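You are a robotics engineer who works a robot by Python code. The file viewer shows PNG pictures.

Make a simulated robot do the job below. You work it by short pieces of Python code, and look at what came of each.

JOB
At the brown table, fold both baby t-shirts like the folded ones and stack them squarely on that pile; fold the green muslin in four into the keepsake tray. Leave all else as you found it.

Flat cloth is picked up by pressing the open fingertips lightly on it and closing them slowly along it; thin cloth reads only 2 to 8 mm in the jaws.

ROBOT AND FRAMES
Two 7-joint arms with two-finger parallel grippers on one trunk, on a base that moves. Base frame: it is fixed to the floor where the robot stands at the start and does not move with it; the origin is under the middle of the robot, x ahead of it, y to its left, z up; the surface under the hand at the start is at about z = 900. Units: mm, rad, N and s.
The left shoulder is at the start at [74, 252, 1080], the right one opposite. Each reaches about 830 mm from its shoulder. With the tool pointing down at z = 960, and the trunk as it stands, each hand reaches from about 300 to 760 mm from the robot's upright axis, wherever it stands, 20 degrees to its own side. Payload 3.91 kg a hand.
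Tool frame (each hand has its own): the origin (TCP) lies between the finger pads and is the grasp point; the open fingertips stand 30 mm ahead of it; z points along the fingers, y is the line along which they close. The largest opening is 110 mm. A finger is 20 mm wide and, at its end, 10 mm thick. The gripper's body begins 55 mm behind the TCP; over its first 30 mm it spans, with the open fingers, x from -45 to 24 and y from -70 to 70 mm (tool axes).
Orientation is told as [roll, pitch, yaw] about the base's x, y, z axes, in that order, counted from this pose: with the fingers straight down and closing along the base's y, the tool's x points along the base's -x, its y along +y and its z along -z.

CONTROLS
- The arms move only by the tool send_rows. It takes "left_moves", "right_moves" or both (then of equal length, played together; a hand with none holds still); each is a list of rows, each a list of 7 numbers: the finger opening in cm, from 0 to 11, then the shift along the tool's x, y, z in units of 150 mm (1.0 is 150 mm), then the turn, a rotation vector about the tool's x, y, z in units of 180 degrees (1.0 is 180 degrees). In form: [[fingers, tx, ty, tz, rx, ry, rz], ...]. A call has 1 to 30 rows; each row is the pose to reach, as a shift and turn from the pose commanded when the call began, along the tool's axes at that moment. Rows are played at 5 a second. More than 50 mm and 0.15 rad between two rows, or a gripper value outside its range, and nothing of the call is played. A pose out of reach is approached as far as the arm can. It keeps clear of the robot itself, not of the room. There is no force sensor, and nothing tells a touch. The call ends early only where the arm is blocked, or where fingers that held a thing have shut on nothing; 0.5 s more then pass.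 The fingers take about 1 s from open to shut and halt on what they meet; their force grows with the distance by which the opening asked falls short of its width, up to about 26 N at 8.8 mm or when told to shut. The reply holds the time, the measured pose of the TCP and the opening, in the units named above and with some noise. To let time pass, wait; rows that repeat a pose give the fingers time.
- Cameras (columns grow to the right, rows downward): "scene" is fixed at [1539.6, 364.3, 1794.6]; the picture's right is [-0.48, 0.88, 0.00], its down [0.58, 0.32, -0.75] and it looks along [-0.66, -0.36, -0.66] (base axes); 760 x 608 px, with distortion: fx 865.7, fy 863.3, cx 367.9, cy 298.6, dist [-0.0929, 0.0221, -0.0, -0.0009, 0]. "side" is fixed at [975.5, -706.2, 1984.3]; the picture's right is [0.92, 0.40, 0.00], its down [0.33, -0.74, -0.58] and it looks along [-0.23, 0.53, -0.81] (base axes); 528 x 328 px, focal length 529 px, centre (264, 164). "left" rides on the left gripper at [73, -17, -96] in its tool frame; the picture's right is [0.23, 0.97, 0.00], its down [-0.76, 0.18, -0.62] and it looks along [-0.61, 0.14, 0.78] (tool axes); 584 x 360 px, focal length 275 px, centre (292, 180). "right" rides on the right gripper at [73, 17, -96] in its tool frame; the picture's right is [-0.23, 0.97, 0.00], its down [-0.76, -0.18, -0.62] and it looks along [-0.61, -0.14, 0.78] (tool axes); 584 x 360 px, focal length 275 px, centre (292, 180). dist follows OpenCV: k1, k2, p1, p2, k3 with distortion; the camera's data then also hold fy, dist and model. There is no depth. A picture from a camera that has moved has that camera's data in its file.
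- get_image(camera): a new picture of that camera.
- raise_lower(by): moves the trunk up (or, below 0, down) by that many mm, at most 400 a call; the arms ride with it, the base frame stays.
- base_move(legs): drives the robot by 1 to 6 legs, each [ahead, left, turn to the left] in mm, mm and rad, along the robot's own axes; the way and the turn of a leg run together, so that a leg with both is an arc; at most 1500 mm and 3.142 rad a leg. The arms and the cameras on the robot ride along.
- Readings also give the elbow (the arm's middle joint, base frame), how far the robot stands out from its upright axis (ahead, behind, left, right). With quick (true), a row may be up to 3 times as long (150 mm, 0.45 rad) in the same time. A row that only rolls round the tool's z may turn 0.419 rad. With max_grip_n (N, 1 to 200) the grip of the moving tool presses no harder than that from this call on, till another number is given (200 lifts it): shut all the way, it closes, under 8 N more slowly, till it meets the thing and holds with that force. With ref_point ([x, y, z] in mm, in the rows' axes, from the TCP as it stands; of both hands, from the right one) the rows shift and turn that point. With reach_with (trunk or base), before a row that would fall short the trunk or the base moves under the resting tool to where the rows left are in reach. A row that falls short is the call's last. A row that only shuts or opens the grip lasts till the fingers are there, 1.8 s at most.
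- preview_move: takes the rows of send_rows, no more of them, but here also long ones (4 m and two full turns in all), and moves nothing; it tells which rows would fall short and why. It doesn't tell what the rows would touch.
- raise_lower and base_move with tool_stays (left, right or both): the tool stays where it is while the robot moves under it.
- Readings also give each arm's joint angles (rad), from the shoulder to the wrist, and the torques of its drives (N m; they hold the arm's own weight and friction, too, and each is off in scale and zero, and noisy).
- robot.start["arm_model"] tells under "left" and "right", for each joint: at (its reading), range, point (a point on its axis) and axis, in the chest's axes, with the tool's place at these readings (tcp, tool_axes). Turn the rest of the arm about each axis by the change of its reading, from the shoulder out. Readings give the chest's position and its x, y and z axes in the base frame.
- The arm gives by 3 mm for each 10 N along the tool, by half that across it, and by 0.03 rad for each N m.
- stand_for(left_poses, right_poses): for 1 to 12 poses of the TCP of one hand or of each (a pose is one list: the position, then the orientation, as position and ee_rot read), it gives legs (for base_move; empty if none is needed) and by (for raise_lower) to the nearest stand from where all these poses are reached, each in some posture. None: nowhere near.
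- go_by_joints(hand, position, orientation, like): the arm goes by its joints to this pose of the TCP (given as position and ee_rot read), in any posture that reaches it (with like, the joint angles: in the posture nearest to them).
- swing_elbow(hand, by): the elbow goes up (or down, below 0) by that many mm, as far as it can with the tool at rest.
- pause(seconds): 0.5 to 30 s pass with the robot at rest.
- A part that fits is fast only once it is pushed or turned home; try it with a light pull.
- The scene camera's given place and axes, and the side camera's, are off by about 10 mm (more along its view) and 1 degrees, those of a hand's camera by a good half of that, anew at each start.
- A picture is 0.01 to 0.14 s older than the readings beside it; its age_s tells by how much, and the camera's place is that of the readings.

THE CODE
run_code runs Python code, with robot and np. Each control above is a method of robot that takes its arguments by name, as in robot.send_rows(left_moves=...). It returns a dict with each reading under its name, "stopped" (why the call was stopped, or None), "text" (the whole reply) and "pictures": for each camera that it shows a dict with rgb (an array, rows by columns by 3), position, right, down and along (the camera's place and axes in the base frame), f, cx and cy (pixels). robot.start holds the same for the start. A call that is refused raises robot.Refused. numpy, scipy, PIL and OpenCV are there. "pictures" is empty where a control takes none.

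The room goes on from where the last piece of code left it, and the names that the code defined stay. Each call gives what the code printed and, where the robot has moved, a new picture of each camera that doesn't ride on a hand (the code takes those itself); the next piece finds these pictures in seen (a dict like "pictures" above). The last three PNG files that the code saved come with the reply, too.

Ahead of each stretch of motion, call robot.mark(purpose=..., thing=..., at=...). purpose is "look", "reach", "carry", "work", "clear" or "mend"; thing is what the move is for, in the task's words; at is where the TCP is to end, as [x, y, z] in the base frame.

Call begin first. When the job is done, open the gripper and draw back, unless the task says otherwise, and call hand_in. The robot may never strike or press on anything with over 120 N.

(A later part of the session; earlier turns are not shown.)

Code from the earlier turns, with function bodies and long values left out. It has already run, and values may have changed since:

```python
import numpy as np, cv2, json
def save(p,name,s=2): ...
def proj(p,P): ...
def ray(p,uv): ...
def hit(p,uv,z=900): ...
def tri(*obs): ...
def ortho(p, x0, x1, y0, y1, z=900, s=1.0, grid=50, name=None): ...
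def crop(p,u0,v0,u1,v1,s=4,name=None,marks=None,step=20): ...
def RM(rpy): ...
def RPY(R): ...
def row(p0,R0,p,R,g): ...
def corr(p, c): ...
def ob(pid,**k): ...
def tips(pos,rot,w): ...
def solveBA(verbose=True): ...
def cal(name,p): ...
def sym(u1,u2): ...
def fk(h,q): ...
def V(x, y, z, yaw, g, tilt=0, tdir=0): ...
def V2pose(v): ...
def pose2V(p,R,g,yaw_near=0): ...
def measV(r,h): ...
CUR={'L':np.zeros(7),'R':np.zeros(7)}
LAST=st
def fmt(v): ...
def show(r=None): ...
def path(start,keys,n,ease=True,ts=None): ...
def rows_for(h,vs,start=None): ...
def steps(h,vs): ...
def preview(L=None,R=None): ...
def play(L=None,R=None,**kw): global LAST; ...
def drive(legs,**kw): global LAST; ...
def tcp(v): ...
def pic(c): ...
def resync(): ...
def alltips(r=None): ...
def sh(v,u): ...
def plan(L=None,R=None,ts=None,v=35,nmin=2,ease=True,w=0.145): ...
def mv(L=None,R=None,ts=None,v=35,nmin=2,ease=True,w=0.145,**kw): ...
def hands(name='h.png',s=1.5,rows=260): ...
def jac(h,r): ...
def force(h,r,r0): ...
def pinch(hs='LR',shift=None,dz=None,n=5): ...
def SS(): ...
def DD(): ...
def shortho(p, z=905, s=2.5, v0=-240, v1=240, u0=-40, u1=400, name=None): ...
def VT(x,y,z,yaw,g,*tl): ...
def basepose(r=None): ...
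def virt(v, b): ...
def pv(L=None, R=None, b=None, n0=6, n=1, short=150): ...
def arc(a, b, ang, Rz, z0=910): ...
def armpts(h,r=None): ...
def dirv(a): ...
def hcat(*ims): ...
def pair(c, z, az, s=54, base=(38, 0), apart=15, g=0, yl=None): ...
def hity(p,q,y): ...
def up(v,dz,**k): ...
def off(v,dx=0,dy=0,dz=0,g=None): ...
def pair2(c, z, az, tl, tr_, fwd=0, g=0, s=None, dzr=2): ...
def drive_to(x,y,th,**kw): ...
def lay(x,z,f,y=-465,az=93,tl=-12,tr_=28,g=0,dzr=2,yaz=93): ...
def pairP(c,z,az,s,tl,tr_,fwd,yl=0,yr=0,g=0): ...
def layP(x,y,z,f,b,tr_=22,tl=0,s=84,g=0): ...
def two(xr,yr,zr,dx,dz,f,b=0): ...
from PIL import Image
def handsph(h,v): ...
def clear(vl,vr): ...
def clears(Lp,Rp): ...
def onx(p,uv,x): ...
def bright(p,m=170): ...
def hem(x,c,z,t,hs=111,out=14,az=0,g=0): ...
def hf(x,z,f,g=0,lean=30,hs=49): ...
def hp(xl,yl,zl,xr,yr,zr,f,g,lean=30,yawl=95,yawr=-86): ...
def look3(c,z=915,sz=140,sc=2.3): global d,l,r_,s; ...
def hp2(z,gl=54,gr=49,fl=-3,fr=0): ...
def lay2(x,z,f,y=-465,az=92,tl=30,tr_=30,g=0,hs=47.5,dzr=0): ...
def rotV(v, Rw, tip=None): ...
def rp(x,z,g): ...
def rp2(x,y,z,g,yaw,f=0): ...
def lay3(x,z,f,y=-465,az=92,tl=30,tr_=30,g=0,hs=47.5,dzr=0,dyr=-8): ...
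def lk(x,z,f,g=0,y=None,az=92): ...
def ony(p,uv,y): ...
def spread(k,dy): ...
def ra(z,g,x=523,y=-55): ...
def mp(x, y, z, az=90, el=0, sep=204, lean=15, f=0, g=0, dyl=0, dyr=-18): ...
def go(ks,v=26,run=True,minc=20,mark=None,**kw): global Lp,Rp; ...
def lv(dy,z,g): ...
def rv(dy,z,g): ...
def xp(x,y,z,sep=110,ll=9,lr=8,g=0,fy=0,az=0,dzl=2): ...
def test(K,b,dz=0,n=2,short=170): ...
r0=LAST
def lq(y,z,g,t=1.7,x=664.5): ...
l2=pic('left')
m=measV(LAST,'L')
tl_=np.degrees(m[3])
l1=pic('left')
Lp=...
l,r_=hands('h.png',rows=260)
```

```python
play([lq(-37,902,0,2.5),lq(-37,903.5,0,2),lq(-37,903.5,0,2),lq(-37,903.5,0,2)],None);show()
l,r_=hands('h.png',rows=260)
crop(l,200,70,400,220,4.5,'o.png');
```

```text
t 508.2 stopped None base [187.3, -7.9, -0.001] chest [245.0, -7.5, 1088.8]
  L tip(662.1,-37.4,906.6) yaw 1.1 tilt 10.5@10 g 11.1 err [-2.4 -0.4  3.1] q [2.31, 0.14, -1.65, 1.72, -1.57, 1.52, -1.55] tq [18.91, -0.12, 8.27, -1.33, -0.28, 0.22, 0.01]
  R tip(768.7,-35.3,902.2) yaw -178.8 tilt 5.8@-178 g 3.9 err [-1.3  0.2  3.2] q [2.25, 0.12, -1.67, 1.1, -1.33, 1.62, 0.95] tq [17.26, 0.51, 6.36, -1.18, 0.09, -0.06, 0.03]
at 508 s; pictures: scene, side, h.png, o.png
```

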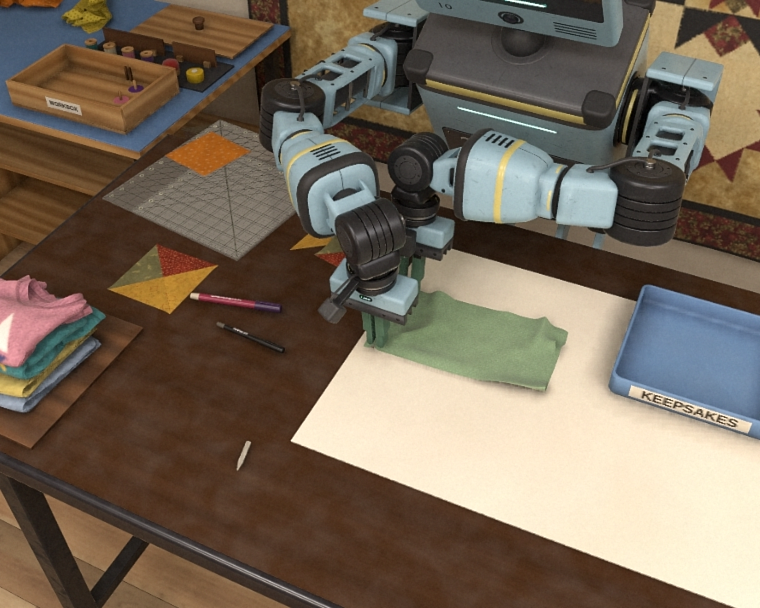

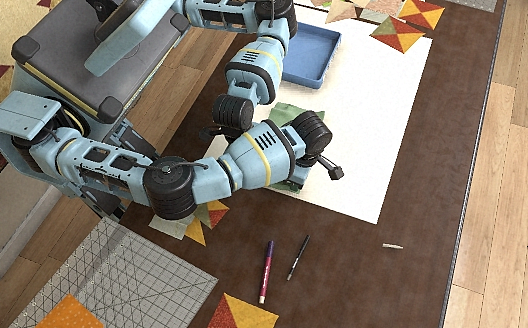

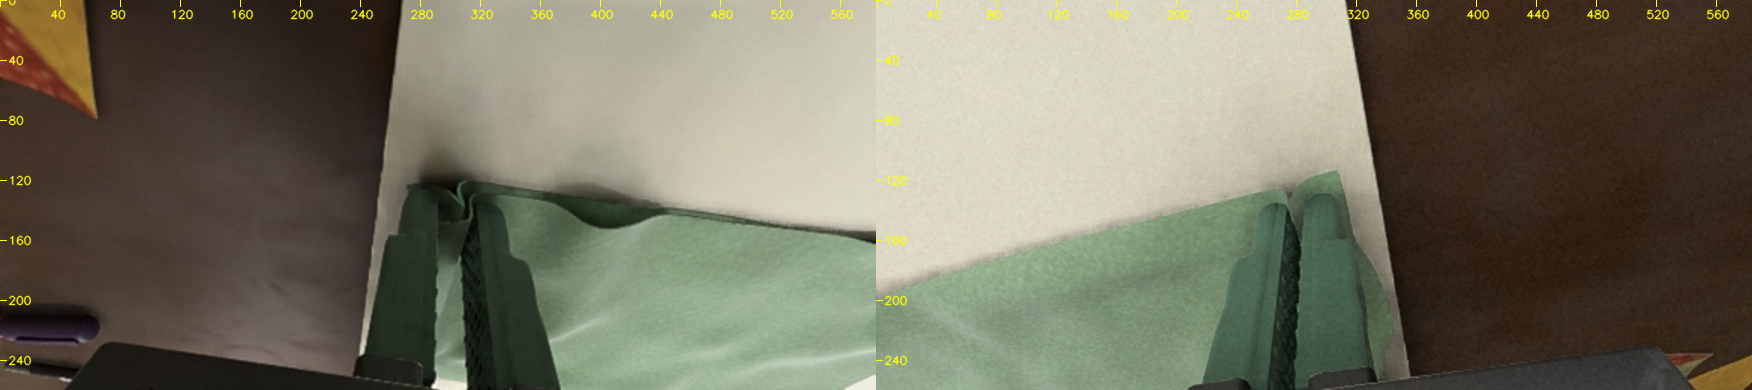

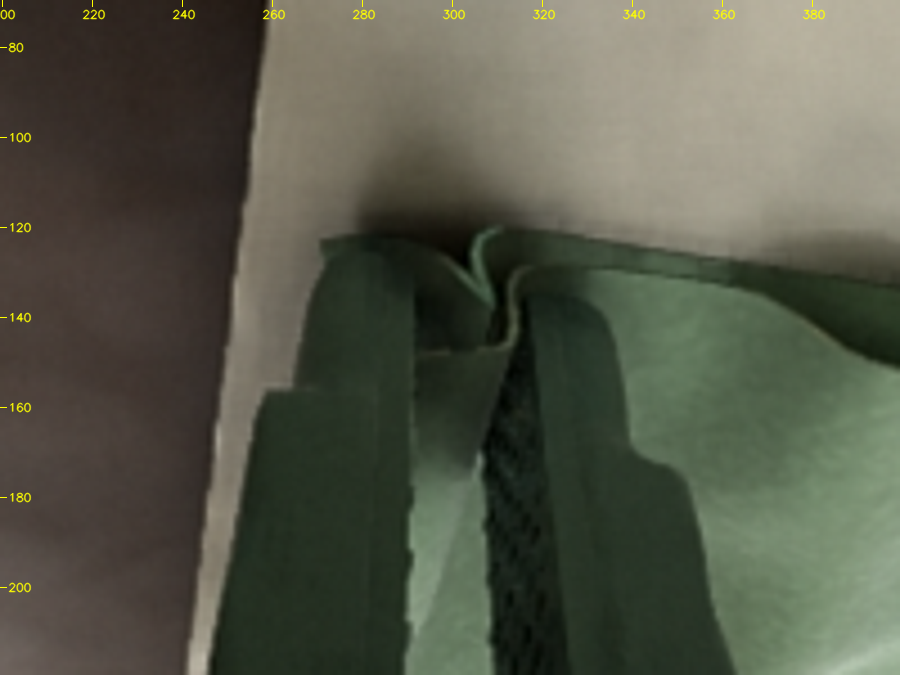

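```python
play([lq(-38,900.5,12,3),lq(-40.5,900.5,19,3.2),lq(-40.5,900.5,19,3.2)],None);show()
l1=pic('left')
crop(l1,200,70,400,220,4.5,'o.png');
```

```text
t 508.9 stopped None base [187.3, -7.8, -0.001] chest [244.8, -7.3, 1088.8]
  L tip(662.5,-40.7,906.1) yaw 1.0 tilt 10.7@15 g 18.8 err [-2.  -0.2  5.6] q [2.31, 0.12, -1.66, 1.7, -1.56, 1.54, -1.55] tq [15.88, -0.71, 6.63, -0.62, -0.14, -0.08, -0.09]
  R tip(768.7,-35.2,902.1) yaw -178.8 tilt 5.8@-178 g 4.1 err [-1.3  0.3  3.1] q [2.25, 0.12, -1.67, 1.1, -1.33, 1.62, 0.95] tq [17.47, 1.07, 6.26, -0.66, 0.28, -0.07, 0.04]
at 509 s; pictures: scene, side, o.png
```

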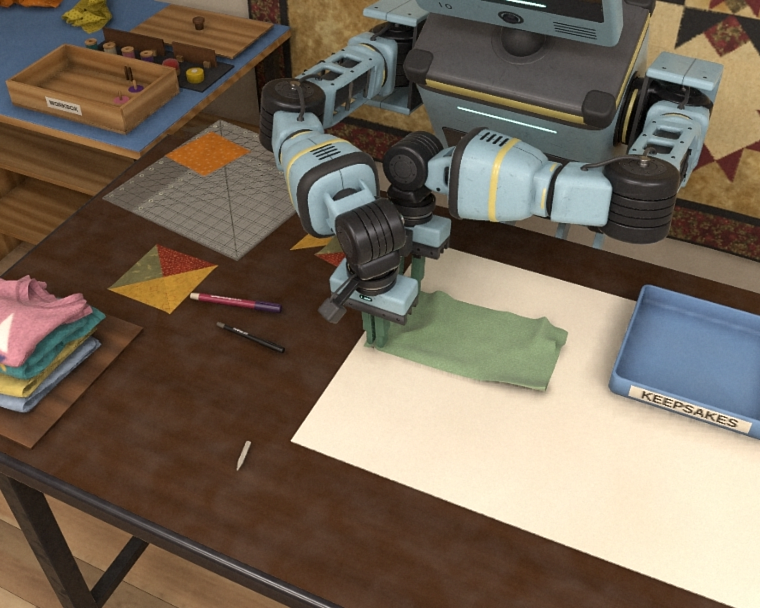

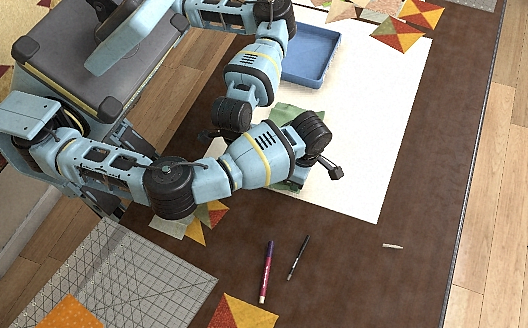

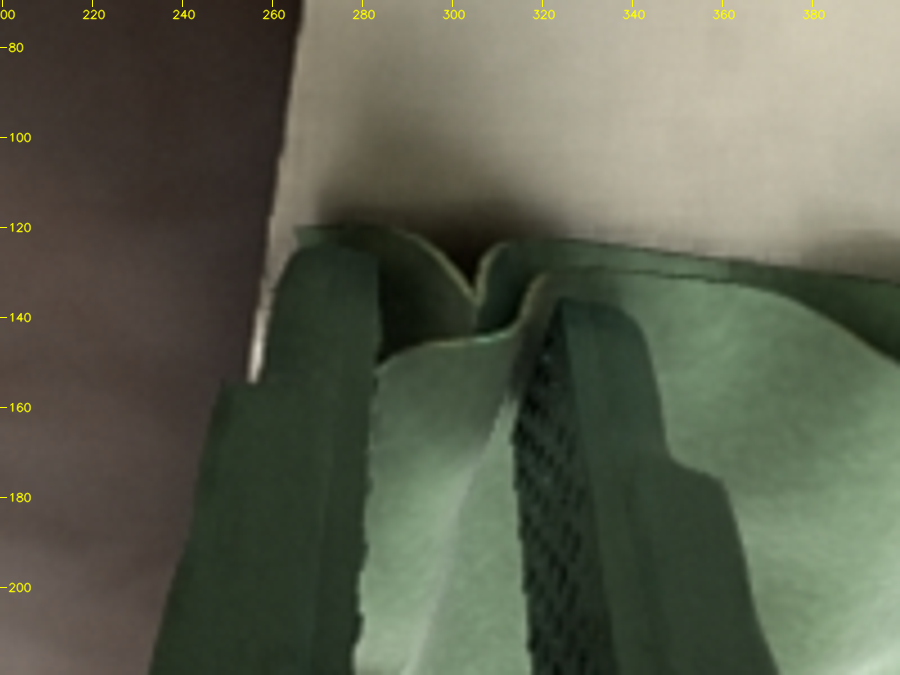

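```python
play([lq(-37,900.5,0,2.5),lq(-37,900.5,0,2.5),lq(-37,900.5,0,2.5),lq(-37,900.5,0,2.5)],None);show()
l1=pic('left')
crop(l1,200,70,400,220,4.5,'o.png');
```

```text
t 510.0 stopped None base [187.3, -7.9, -0.001] chest [244.7, -7.4, 1088.8]
  L tip(662.5,-38.1,906.1) yaw 1.1 tilt 10.4@13 g 11.1 err [-2.  -1.1  5.6] q [2.31, 0.13, -1.65, 1.7, -1.56, 1.53, -1.56] tq [16.73, -0.55, 7.0, -0.71, -0.27, 0.13, 0.04]
  R tip(768.6,-35.2,902.1) yaw -178.8 tilt 5.8@-178 g 4.1 err [-1.4  0.3  3.1] q [2.25, 0.12, -1.67, 1.1, -1.33, 1.62, 0.95] tq [17.3, 1.01, 6.33, -0.5, 0.25, -0.01, 0.0]
at 510 s; pictures: scene, side, o.png
```

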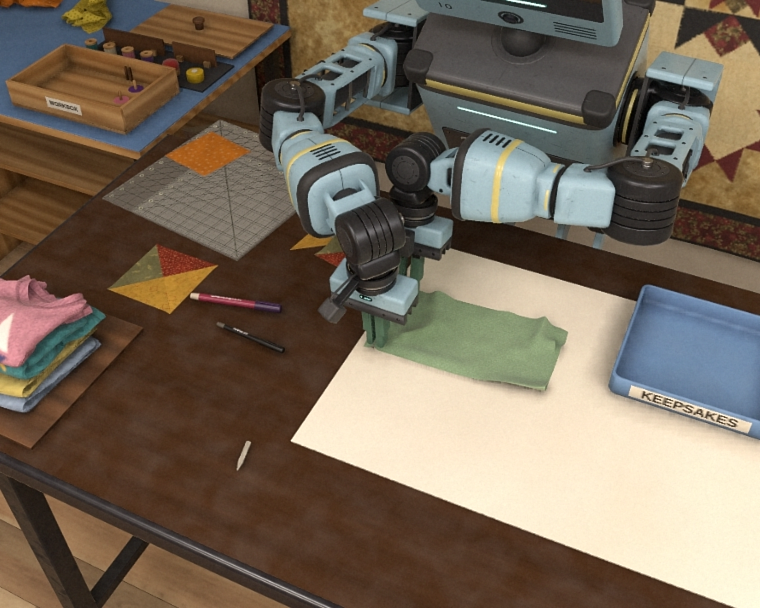

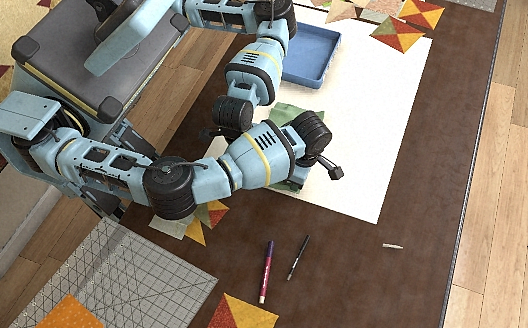

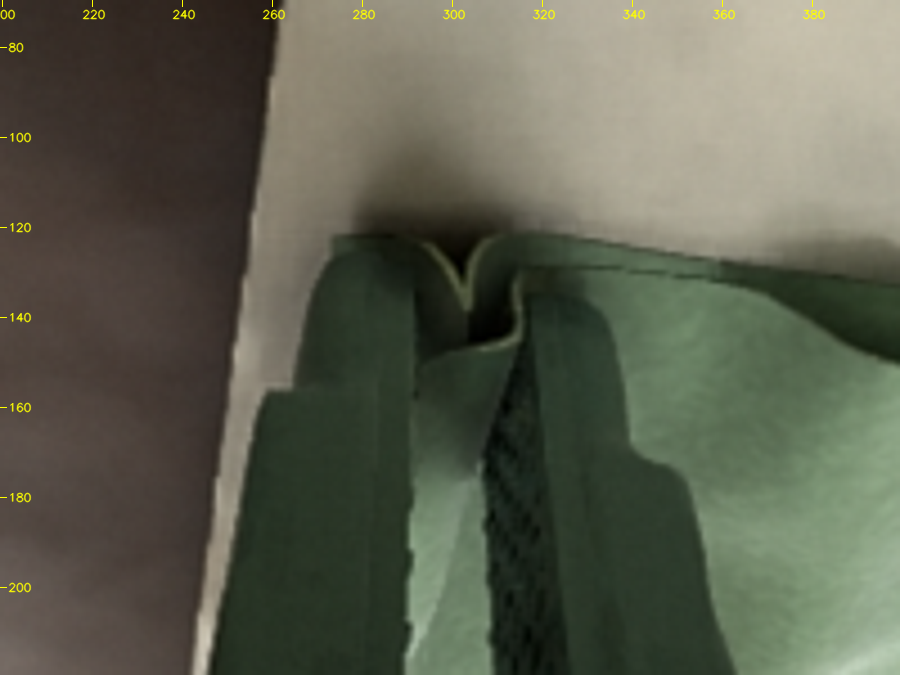

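```python
robot.mark(purpose='carry',thing='green muslin to the keepsake tray',at=tcp(off(CUR['L'],0,0,24)))
play([off(CUR['L'],0,0,10),off(CUR['L'],0,0,22)],[off(CUR['R'],0,0,9),off(CUR['R'],0,0,20)]);show()
l,r_=hands('h.png',rows=260)
crop(l,200,70,400,220,4.5,'o.png');
```

```text
t 510.9 stopped None base [187.3, -7.9, -0.001] chest [245.4, -7.5, 1088.8]
  L tip(663.1,-37.1,925.4) yaw 1.1 tilt 10.4@13 g 11.1 err [-1.4 -0.1  2.9] q [2.34, 0.14, -1.62, 1.7, -1.53, 1.56, -1.57] tq [18.43, 0.48, 8.93, -1.23, -0.22, 0.24, -0.11]
  R tip(769.4,-35.2,919.3) yaw -178.8 tilt 5.9@-177 g 3.9 err [-0.6  0.3  0.3] q [2.27, 0.12, -1.66, 1.09, -1.32, 1.65, 0.95] tq [20.14, 1.61, 7.89, -1.25, 0.28, 0.12, 0.03]
at 511 s; pictures: scene, side, h.png, o.png
```

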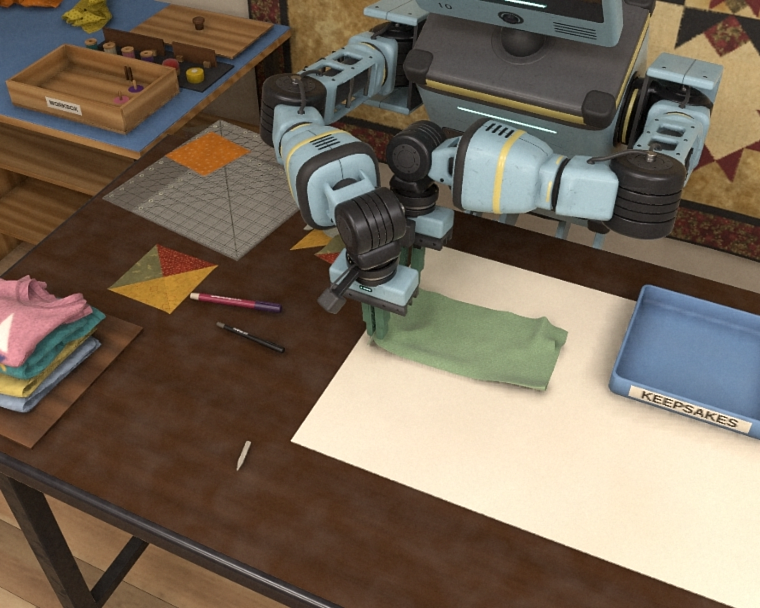

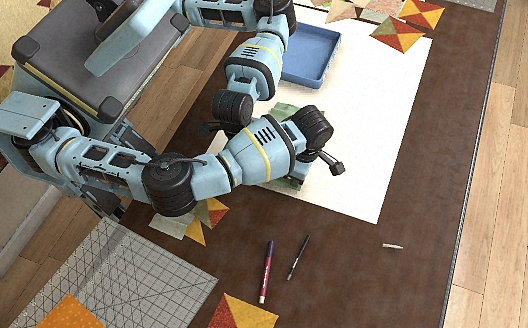

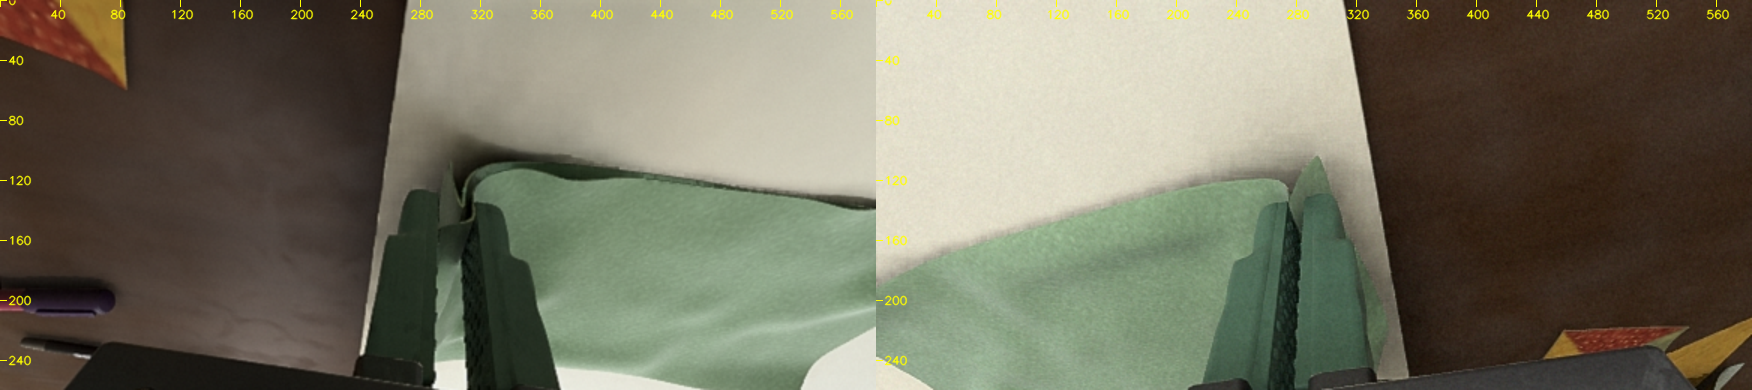

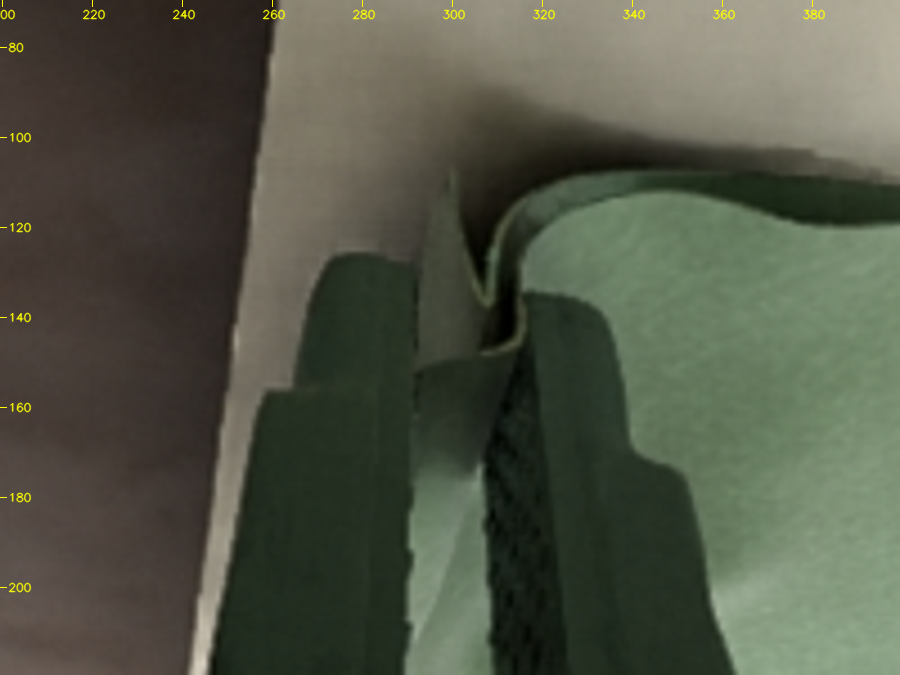

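```python
def xq(x,y,z,fy=0,g=0,az=1,sep=106,ll=11,lr=6): return xp(x,y,z,sep=sep,ll=ll,lr=lr,g=g,fy=fy,az=az,dzl=3)
go([xq(714,-28,975),xq(706,-25,1040),xq(697,-35,1100)],v=24,mark=('carry','green muslin to the keepsake tray'))
s=pic('scene');d=pic('side');l,r_=hands('h.png',rows=300)
Image.fromarray(hcat(crop(s,330,170,560,400,4),crop(l,200,40,420,240,4.5))).save('o.png')
```

```text
rows 10 clear 42.0 sep 106 106
L max step [2.2787e+01 1.6000e-02]
R max step [22.852  0.   ]
every row is in reach
t 513.3 stopped None base [187.3, -7.9, -0.001] chest [245.7, -7.5, 1088.3]
  L tip(644.6,-34.7,1106.5) yaw 1.0 tilt 10.1@-3 g 11.1 err [0.6 1.2 3.5] q [2.6, 0.13, -1.4, 1.52, -1.27, 1.78, -1.67] tq [16.8, 2.05, 7.59, -2.48, -0.43, 0.13, 0.04]
  R tip(749.3,-33.2,1100.2) yaw -178.9 tilt 5.9@-177 g 3.9 err [-0.7  0.9  0.2] q [2.58, 0.02, -1.61, 0.85, -1.12, 1.92, 0.88] tq [18.89, 2.82, 6.32, -1.81, 0.28, 0.02, 0.04]
at 514 s; pictures: scene, side, h.png, o.png
```

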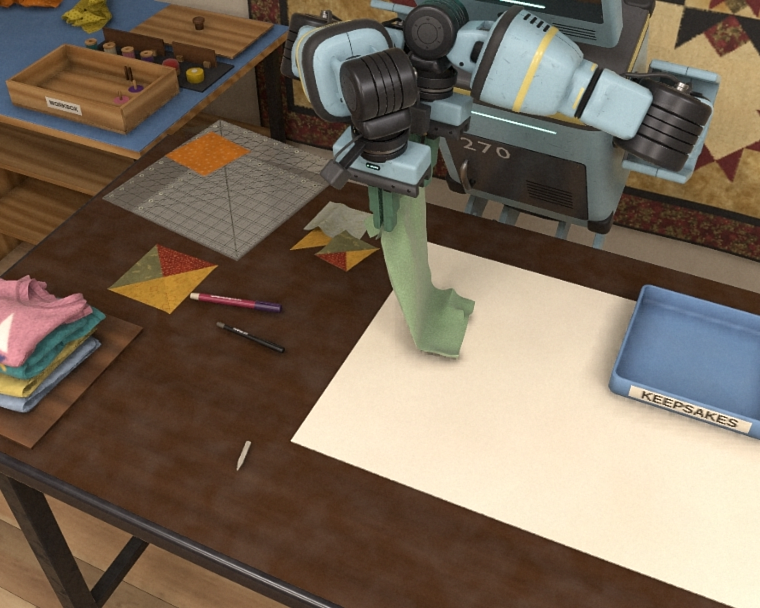

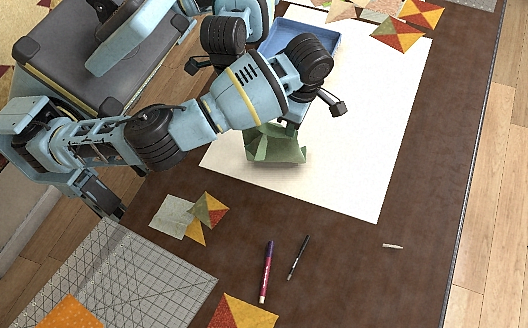

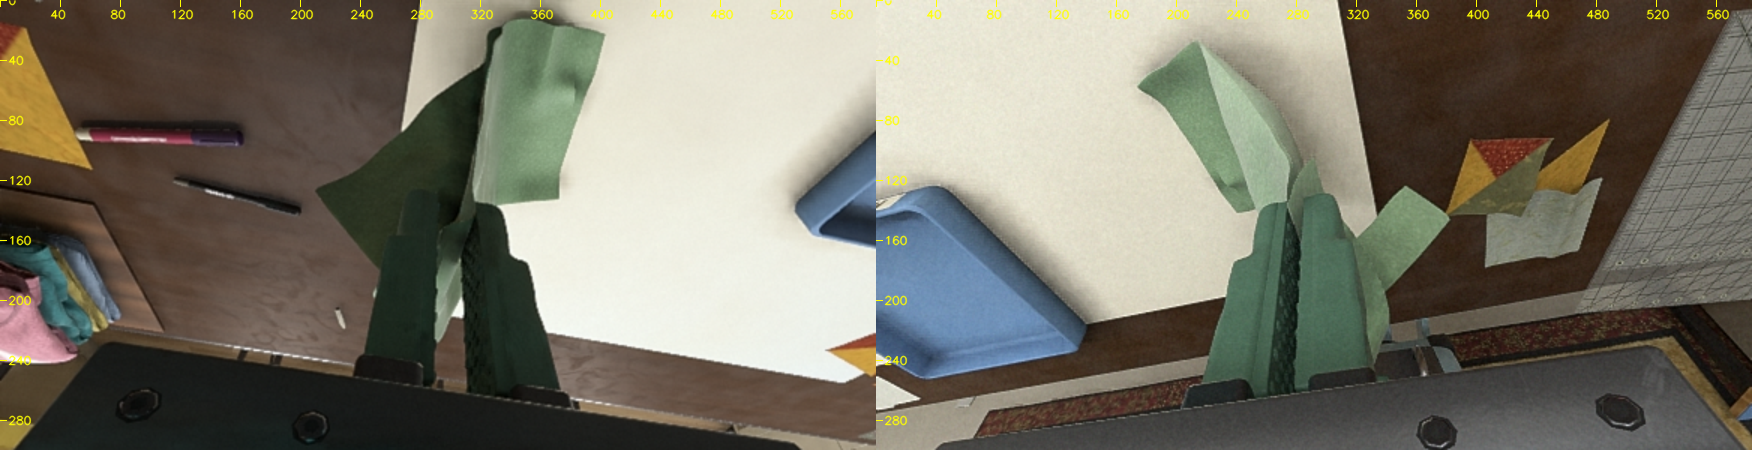

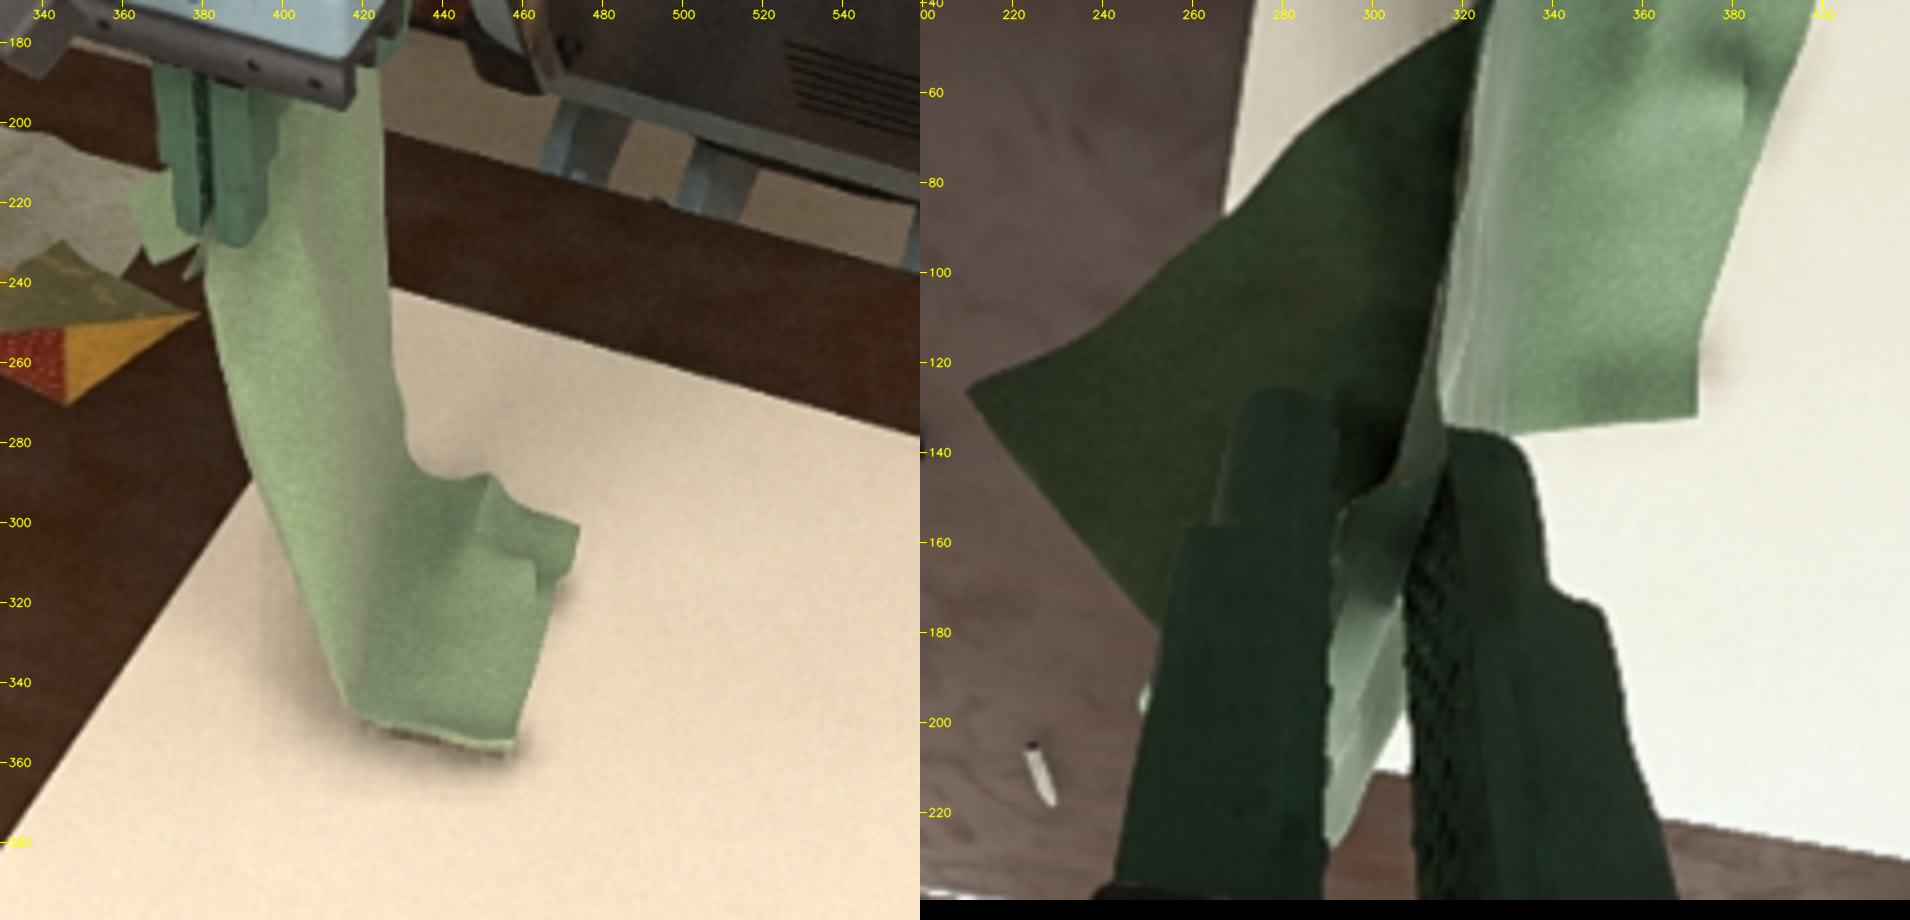

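```python
Image.fromarray(hcat(*[ortho(p,580,820,-110,130,z=903,s=2.6,grid=20) for p in (s,l,r_)])).save('o.png')
print('loose corner',tri((l,(210,126)),(r_,(382,143))),tri((l,(210,126)),(r_,(353,124))))
print('end near',hit(s,(474.5,301),904),hit(l,(402,22),904),'end far',hit(s,(458,357),908),hit(l,(372,132),912),hit(r_,(175,58),912))
```

```text
loose corner (array([ 694.6,  -96.2, 1046.5]), [0.7, 0.7]) (array([ 705.3,  -88.2, 1032.6]), [10.3, 10.3])
end near [624.75216339  59.18988217 904.        ] [624.68436274  60.14662291 904.        ] end far [748.27661745  84.33604104 908.        ] [755.53392791  89.73392801 912.        ] [750.04294936  87.15013965 912.        ]
at 514 s; pictures: o.png
```

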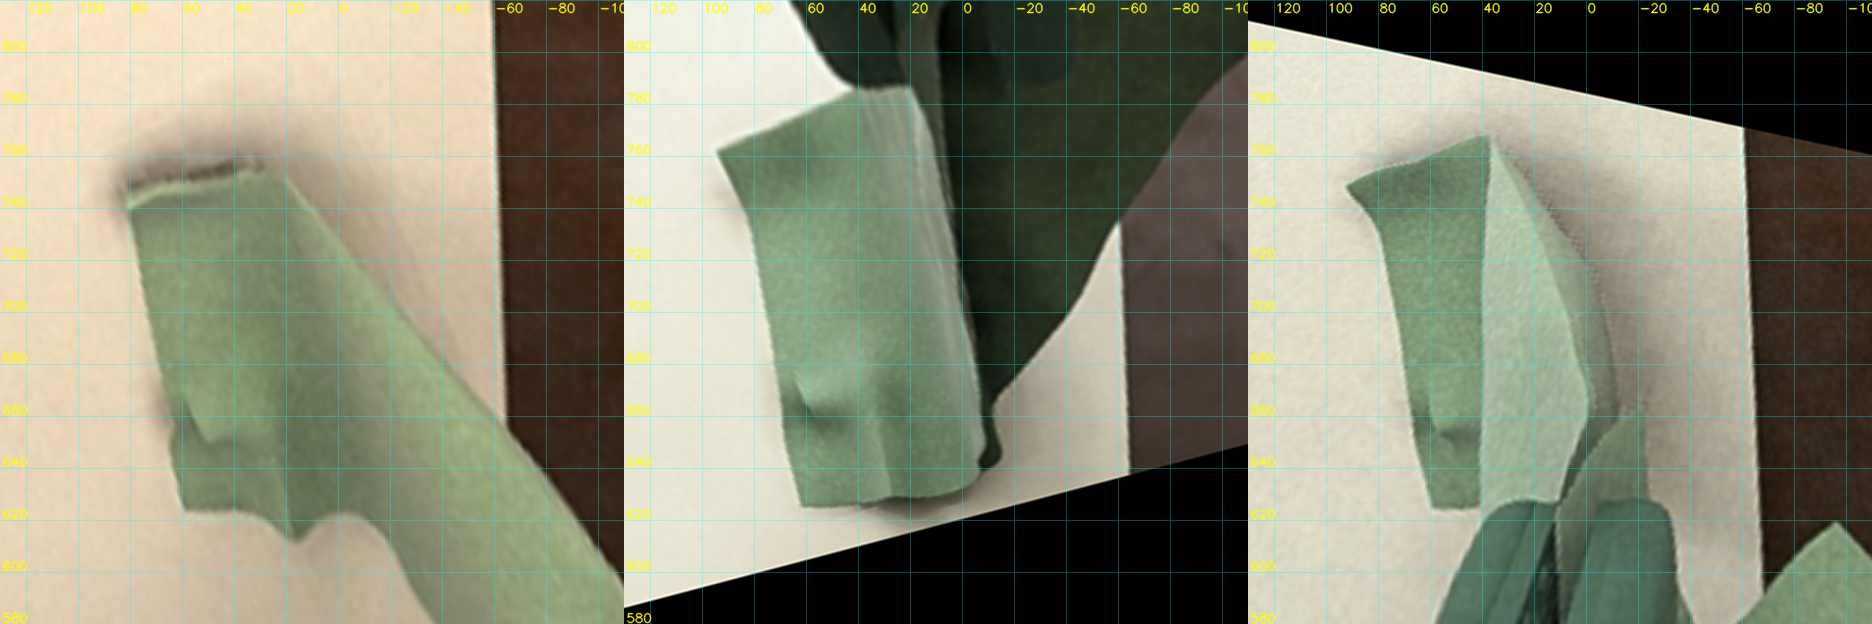

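```python
def xa(t,z,fy=0,g=0,az=10,dx=4,**k):
    n=dirv(az+90); c=np.array([690+dx,73])-t*n
    return xq(c[0],c[1],z,fy=fy,g=g,az=az,**k)
go([xq(706,-48,1068,az=5),xa(138,1030),xa(135,1010)],v=20,mark=('work','green muslin: second fold'))
s=pic('scene');d=pic('side');l,r_=hands('h.png',rows=300)
Image.fromarray(hcat(*[ortho(p,580,820,-150,130,z=903,s=2.3,grid=20) for p in (s,l,r_)])).save('o.png')
Image.fromarray(hcat(crop(s,320,220,500,380,5),crop(d,220,110,330,210,8))).save('c.png')
```

```text
rows 7 clear 43.0 sep 106 106
L max step [19.558  0.046]
R max step [17.592  0.047]
every row is in reach
t 516.2 stopped None base [187.3, -7.9, -0.001] chest [245.7, -7.6, 1088.5]
  L tip(665.0,-69.1,1015.6) yaw 9.8 tilt 10.3@8 g 11.1 err [-0.2  0.   2.6] q [2.49, 0.04, -1.54, 1.51, -1.38, 1.65, -1.49] tq [18.55, 1.56, 8.28, -2.28, -0.2, 0.26, -0.11]
  R tip(768.8,-50.8,1009.8) yaw -169.8 tilt 5.9@-166 g 3.9 err [-0.8 -0.1 -0.2] q [2.43, 0.11, -1.65, 1.01, -1.21, 1.78, 0.74] tq [19.81, 1.93, 7.46, -1.74, 0.21, 0.1, 0.03]
at 517 s; pictures: scene, side, h.png, o.png, c.png
```

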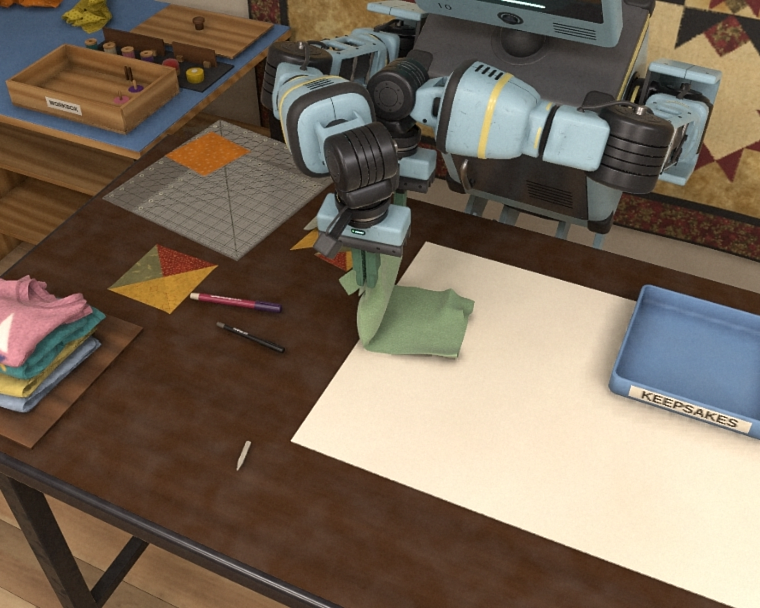

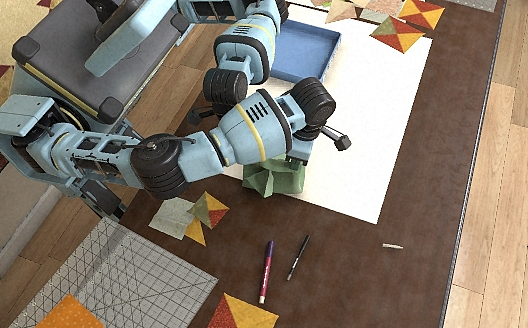

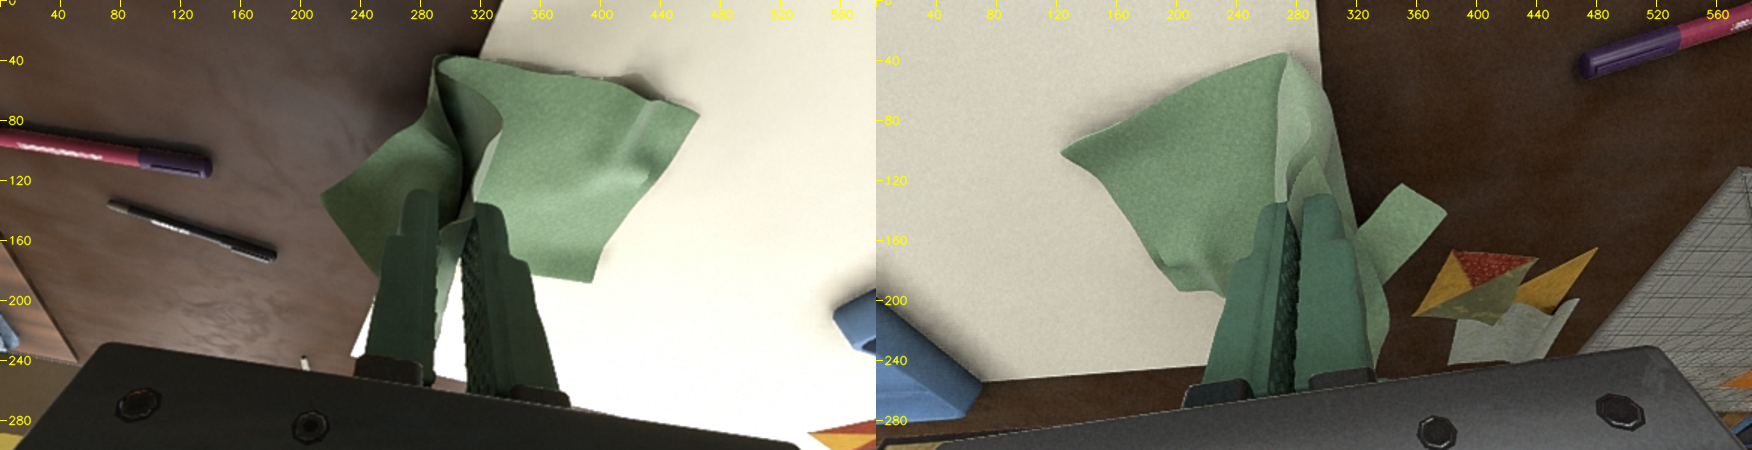

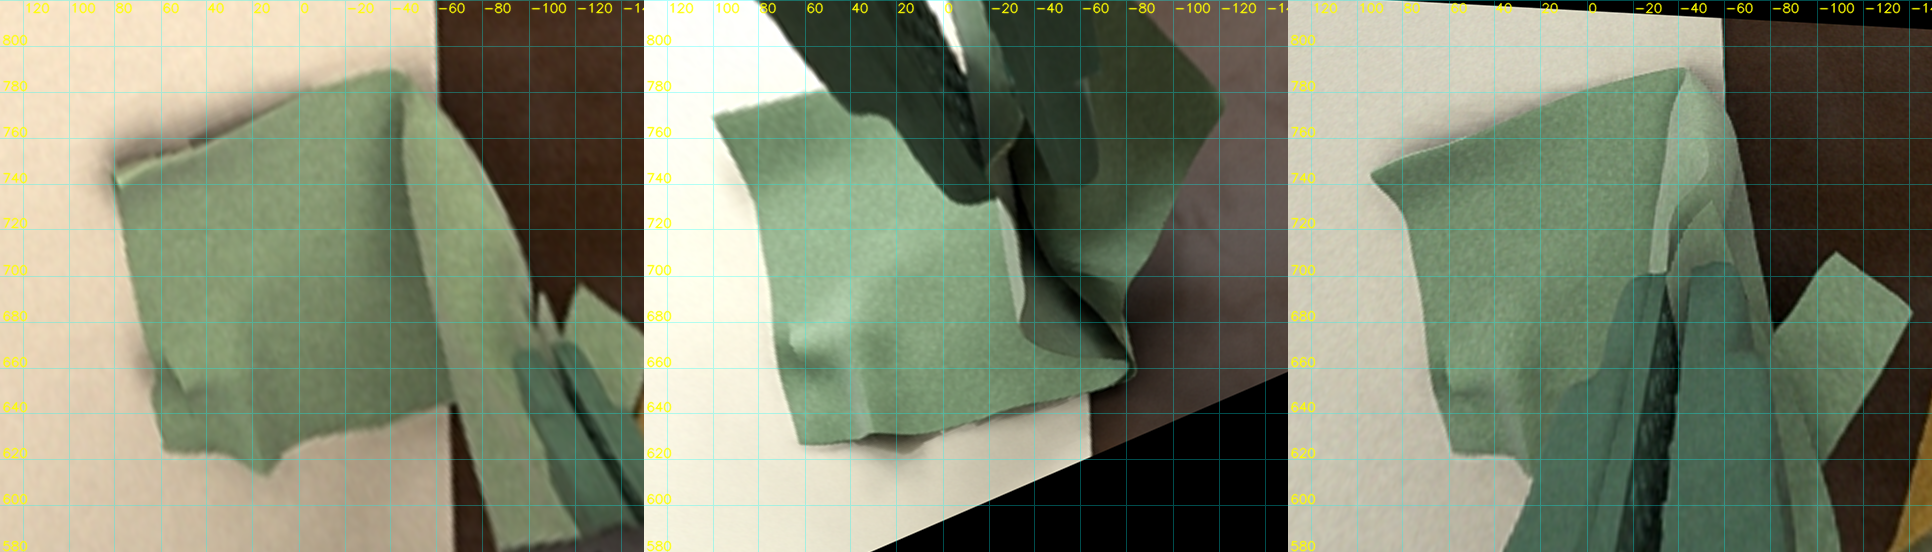

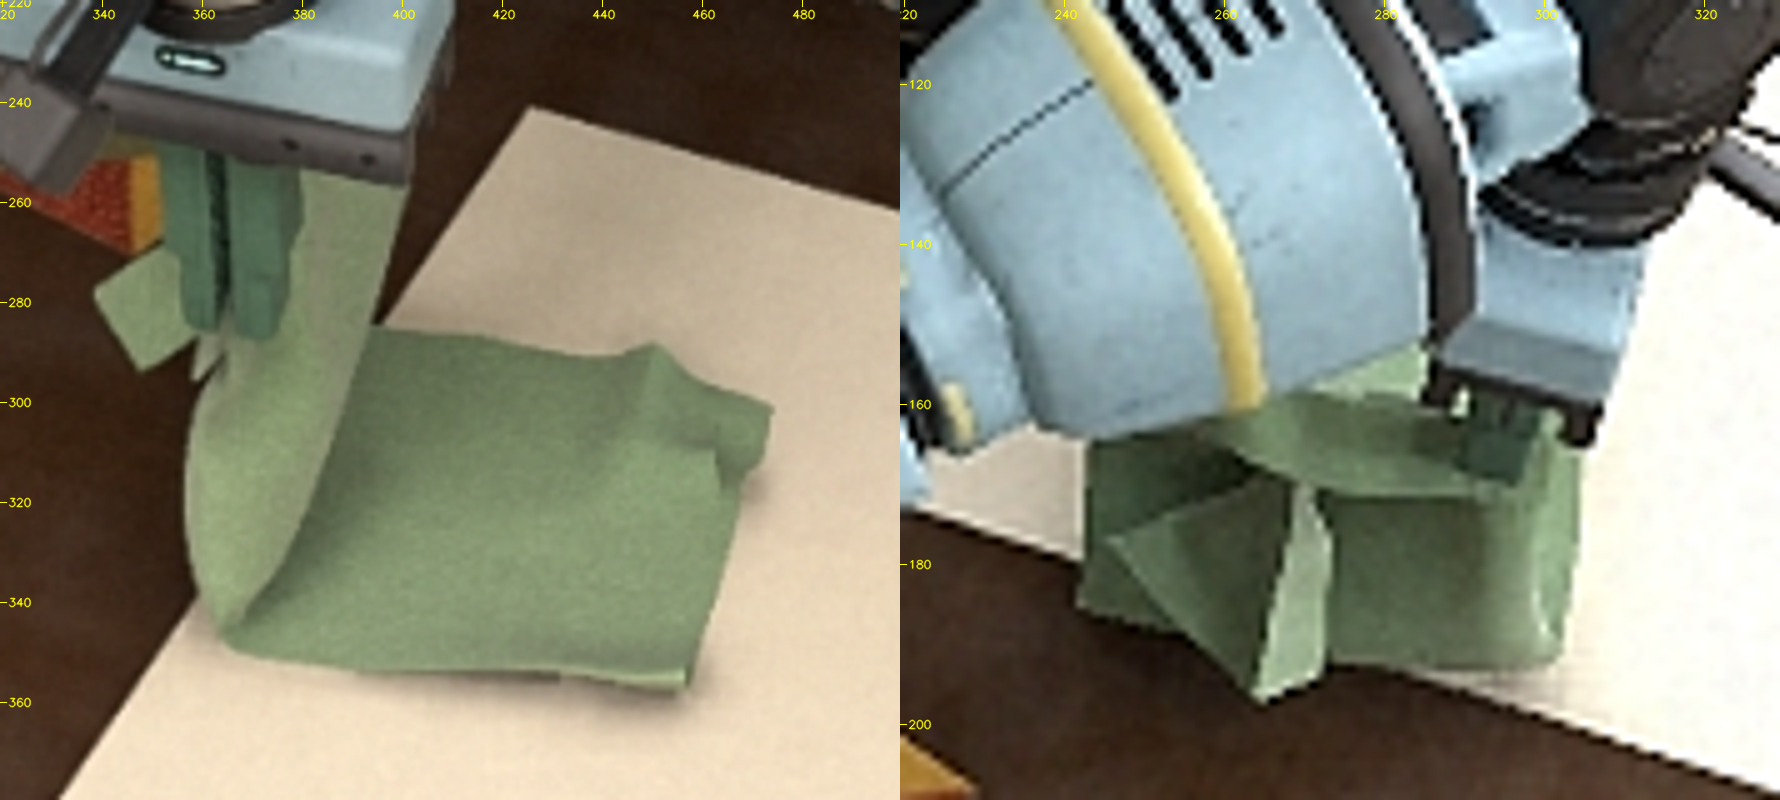

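```python
go([xq(713,-35,1000,az=10,fy=-3),xq(708,-5,978,az=10,fy=-7,sep=105),xq(703,18,950,az=9.5,fy=-10,sep=104),xq(701,28,928,az=9,fy=-12,sep=103)],v=18,mark=('work','green muslin: second fold'))
s=pic('scene');d=pic('side');l,r_=hands('h.png',rows=300)
Image.fromarray(hcat(*[ortho(p,580,820,-150,130,z=906,s=2.3,grid=20) for p in (s,l,r_)])).save('o.png')
Image.fromarray(hcat(crop(s,320,220,500,380,5),crop(d,220,110,330,210,8))).save('c.png')
```

```text
rows 10 clear 40.0 sep 103 106
L max step [16.415  0.029]
R max step [16.303  0.029]
every row is in reach
t 520.2 stopped None base [187.3, -7.9, -0.001] chest [246.1, -7.2, 1084.8]
  L tip(648.4,19.7,933.5) yaw 10.4 tilt 15.9@-40 g 2.1 err [-1.8 -0.3  2.5] q [2.33, 0.46, -1.57, 2.01, -1.57, 1.39, -1.39] tq [16.73, -1.0, 8.56, -1.26, -0.36, -0.12, 0.0]
  R tip(750.3,36.4,928.1) yaw -171.4 tilt 13.7@-107 g 3.9 err [-1.6  0.4  0.1] q [2.28, -0.22, -1.62, 0.79, -1.47, 1.85, 0.85] tq [18.83, 1.61, 6.46, -1.26, 0.11, 0.24, 0.05]
at 520 s; pictures: scene, side, h.png, o.png, c.png
```

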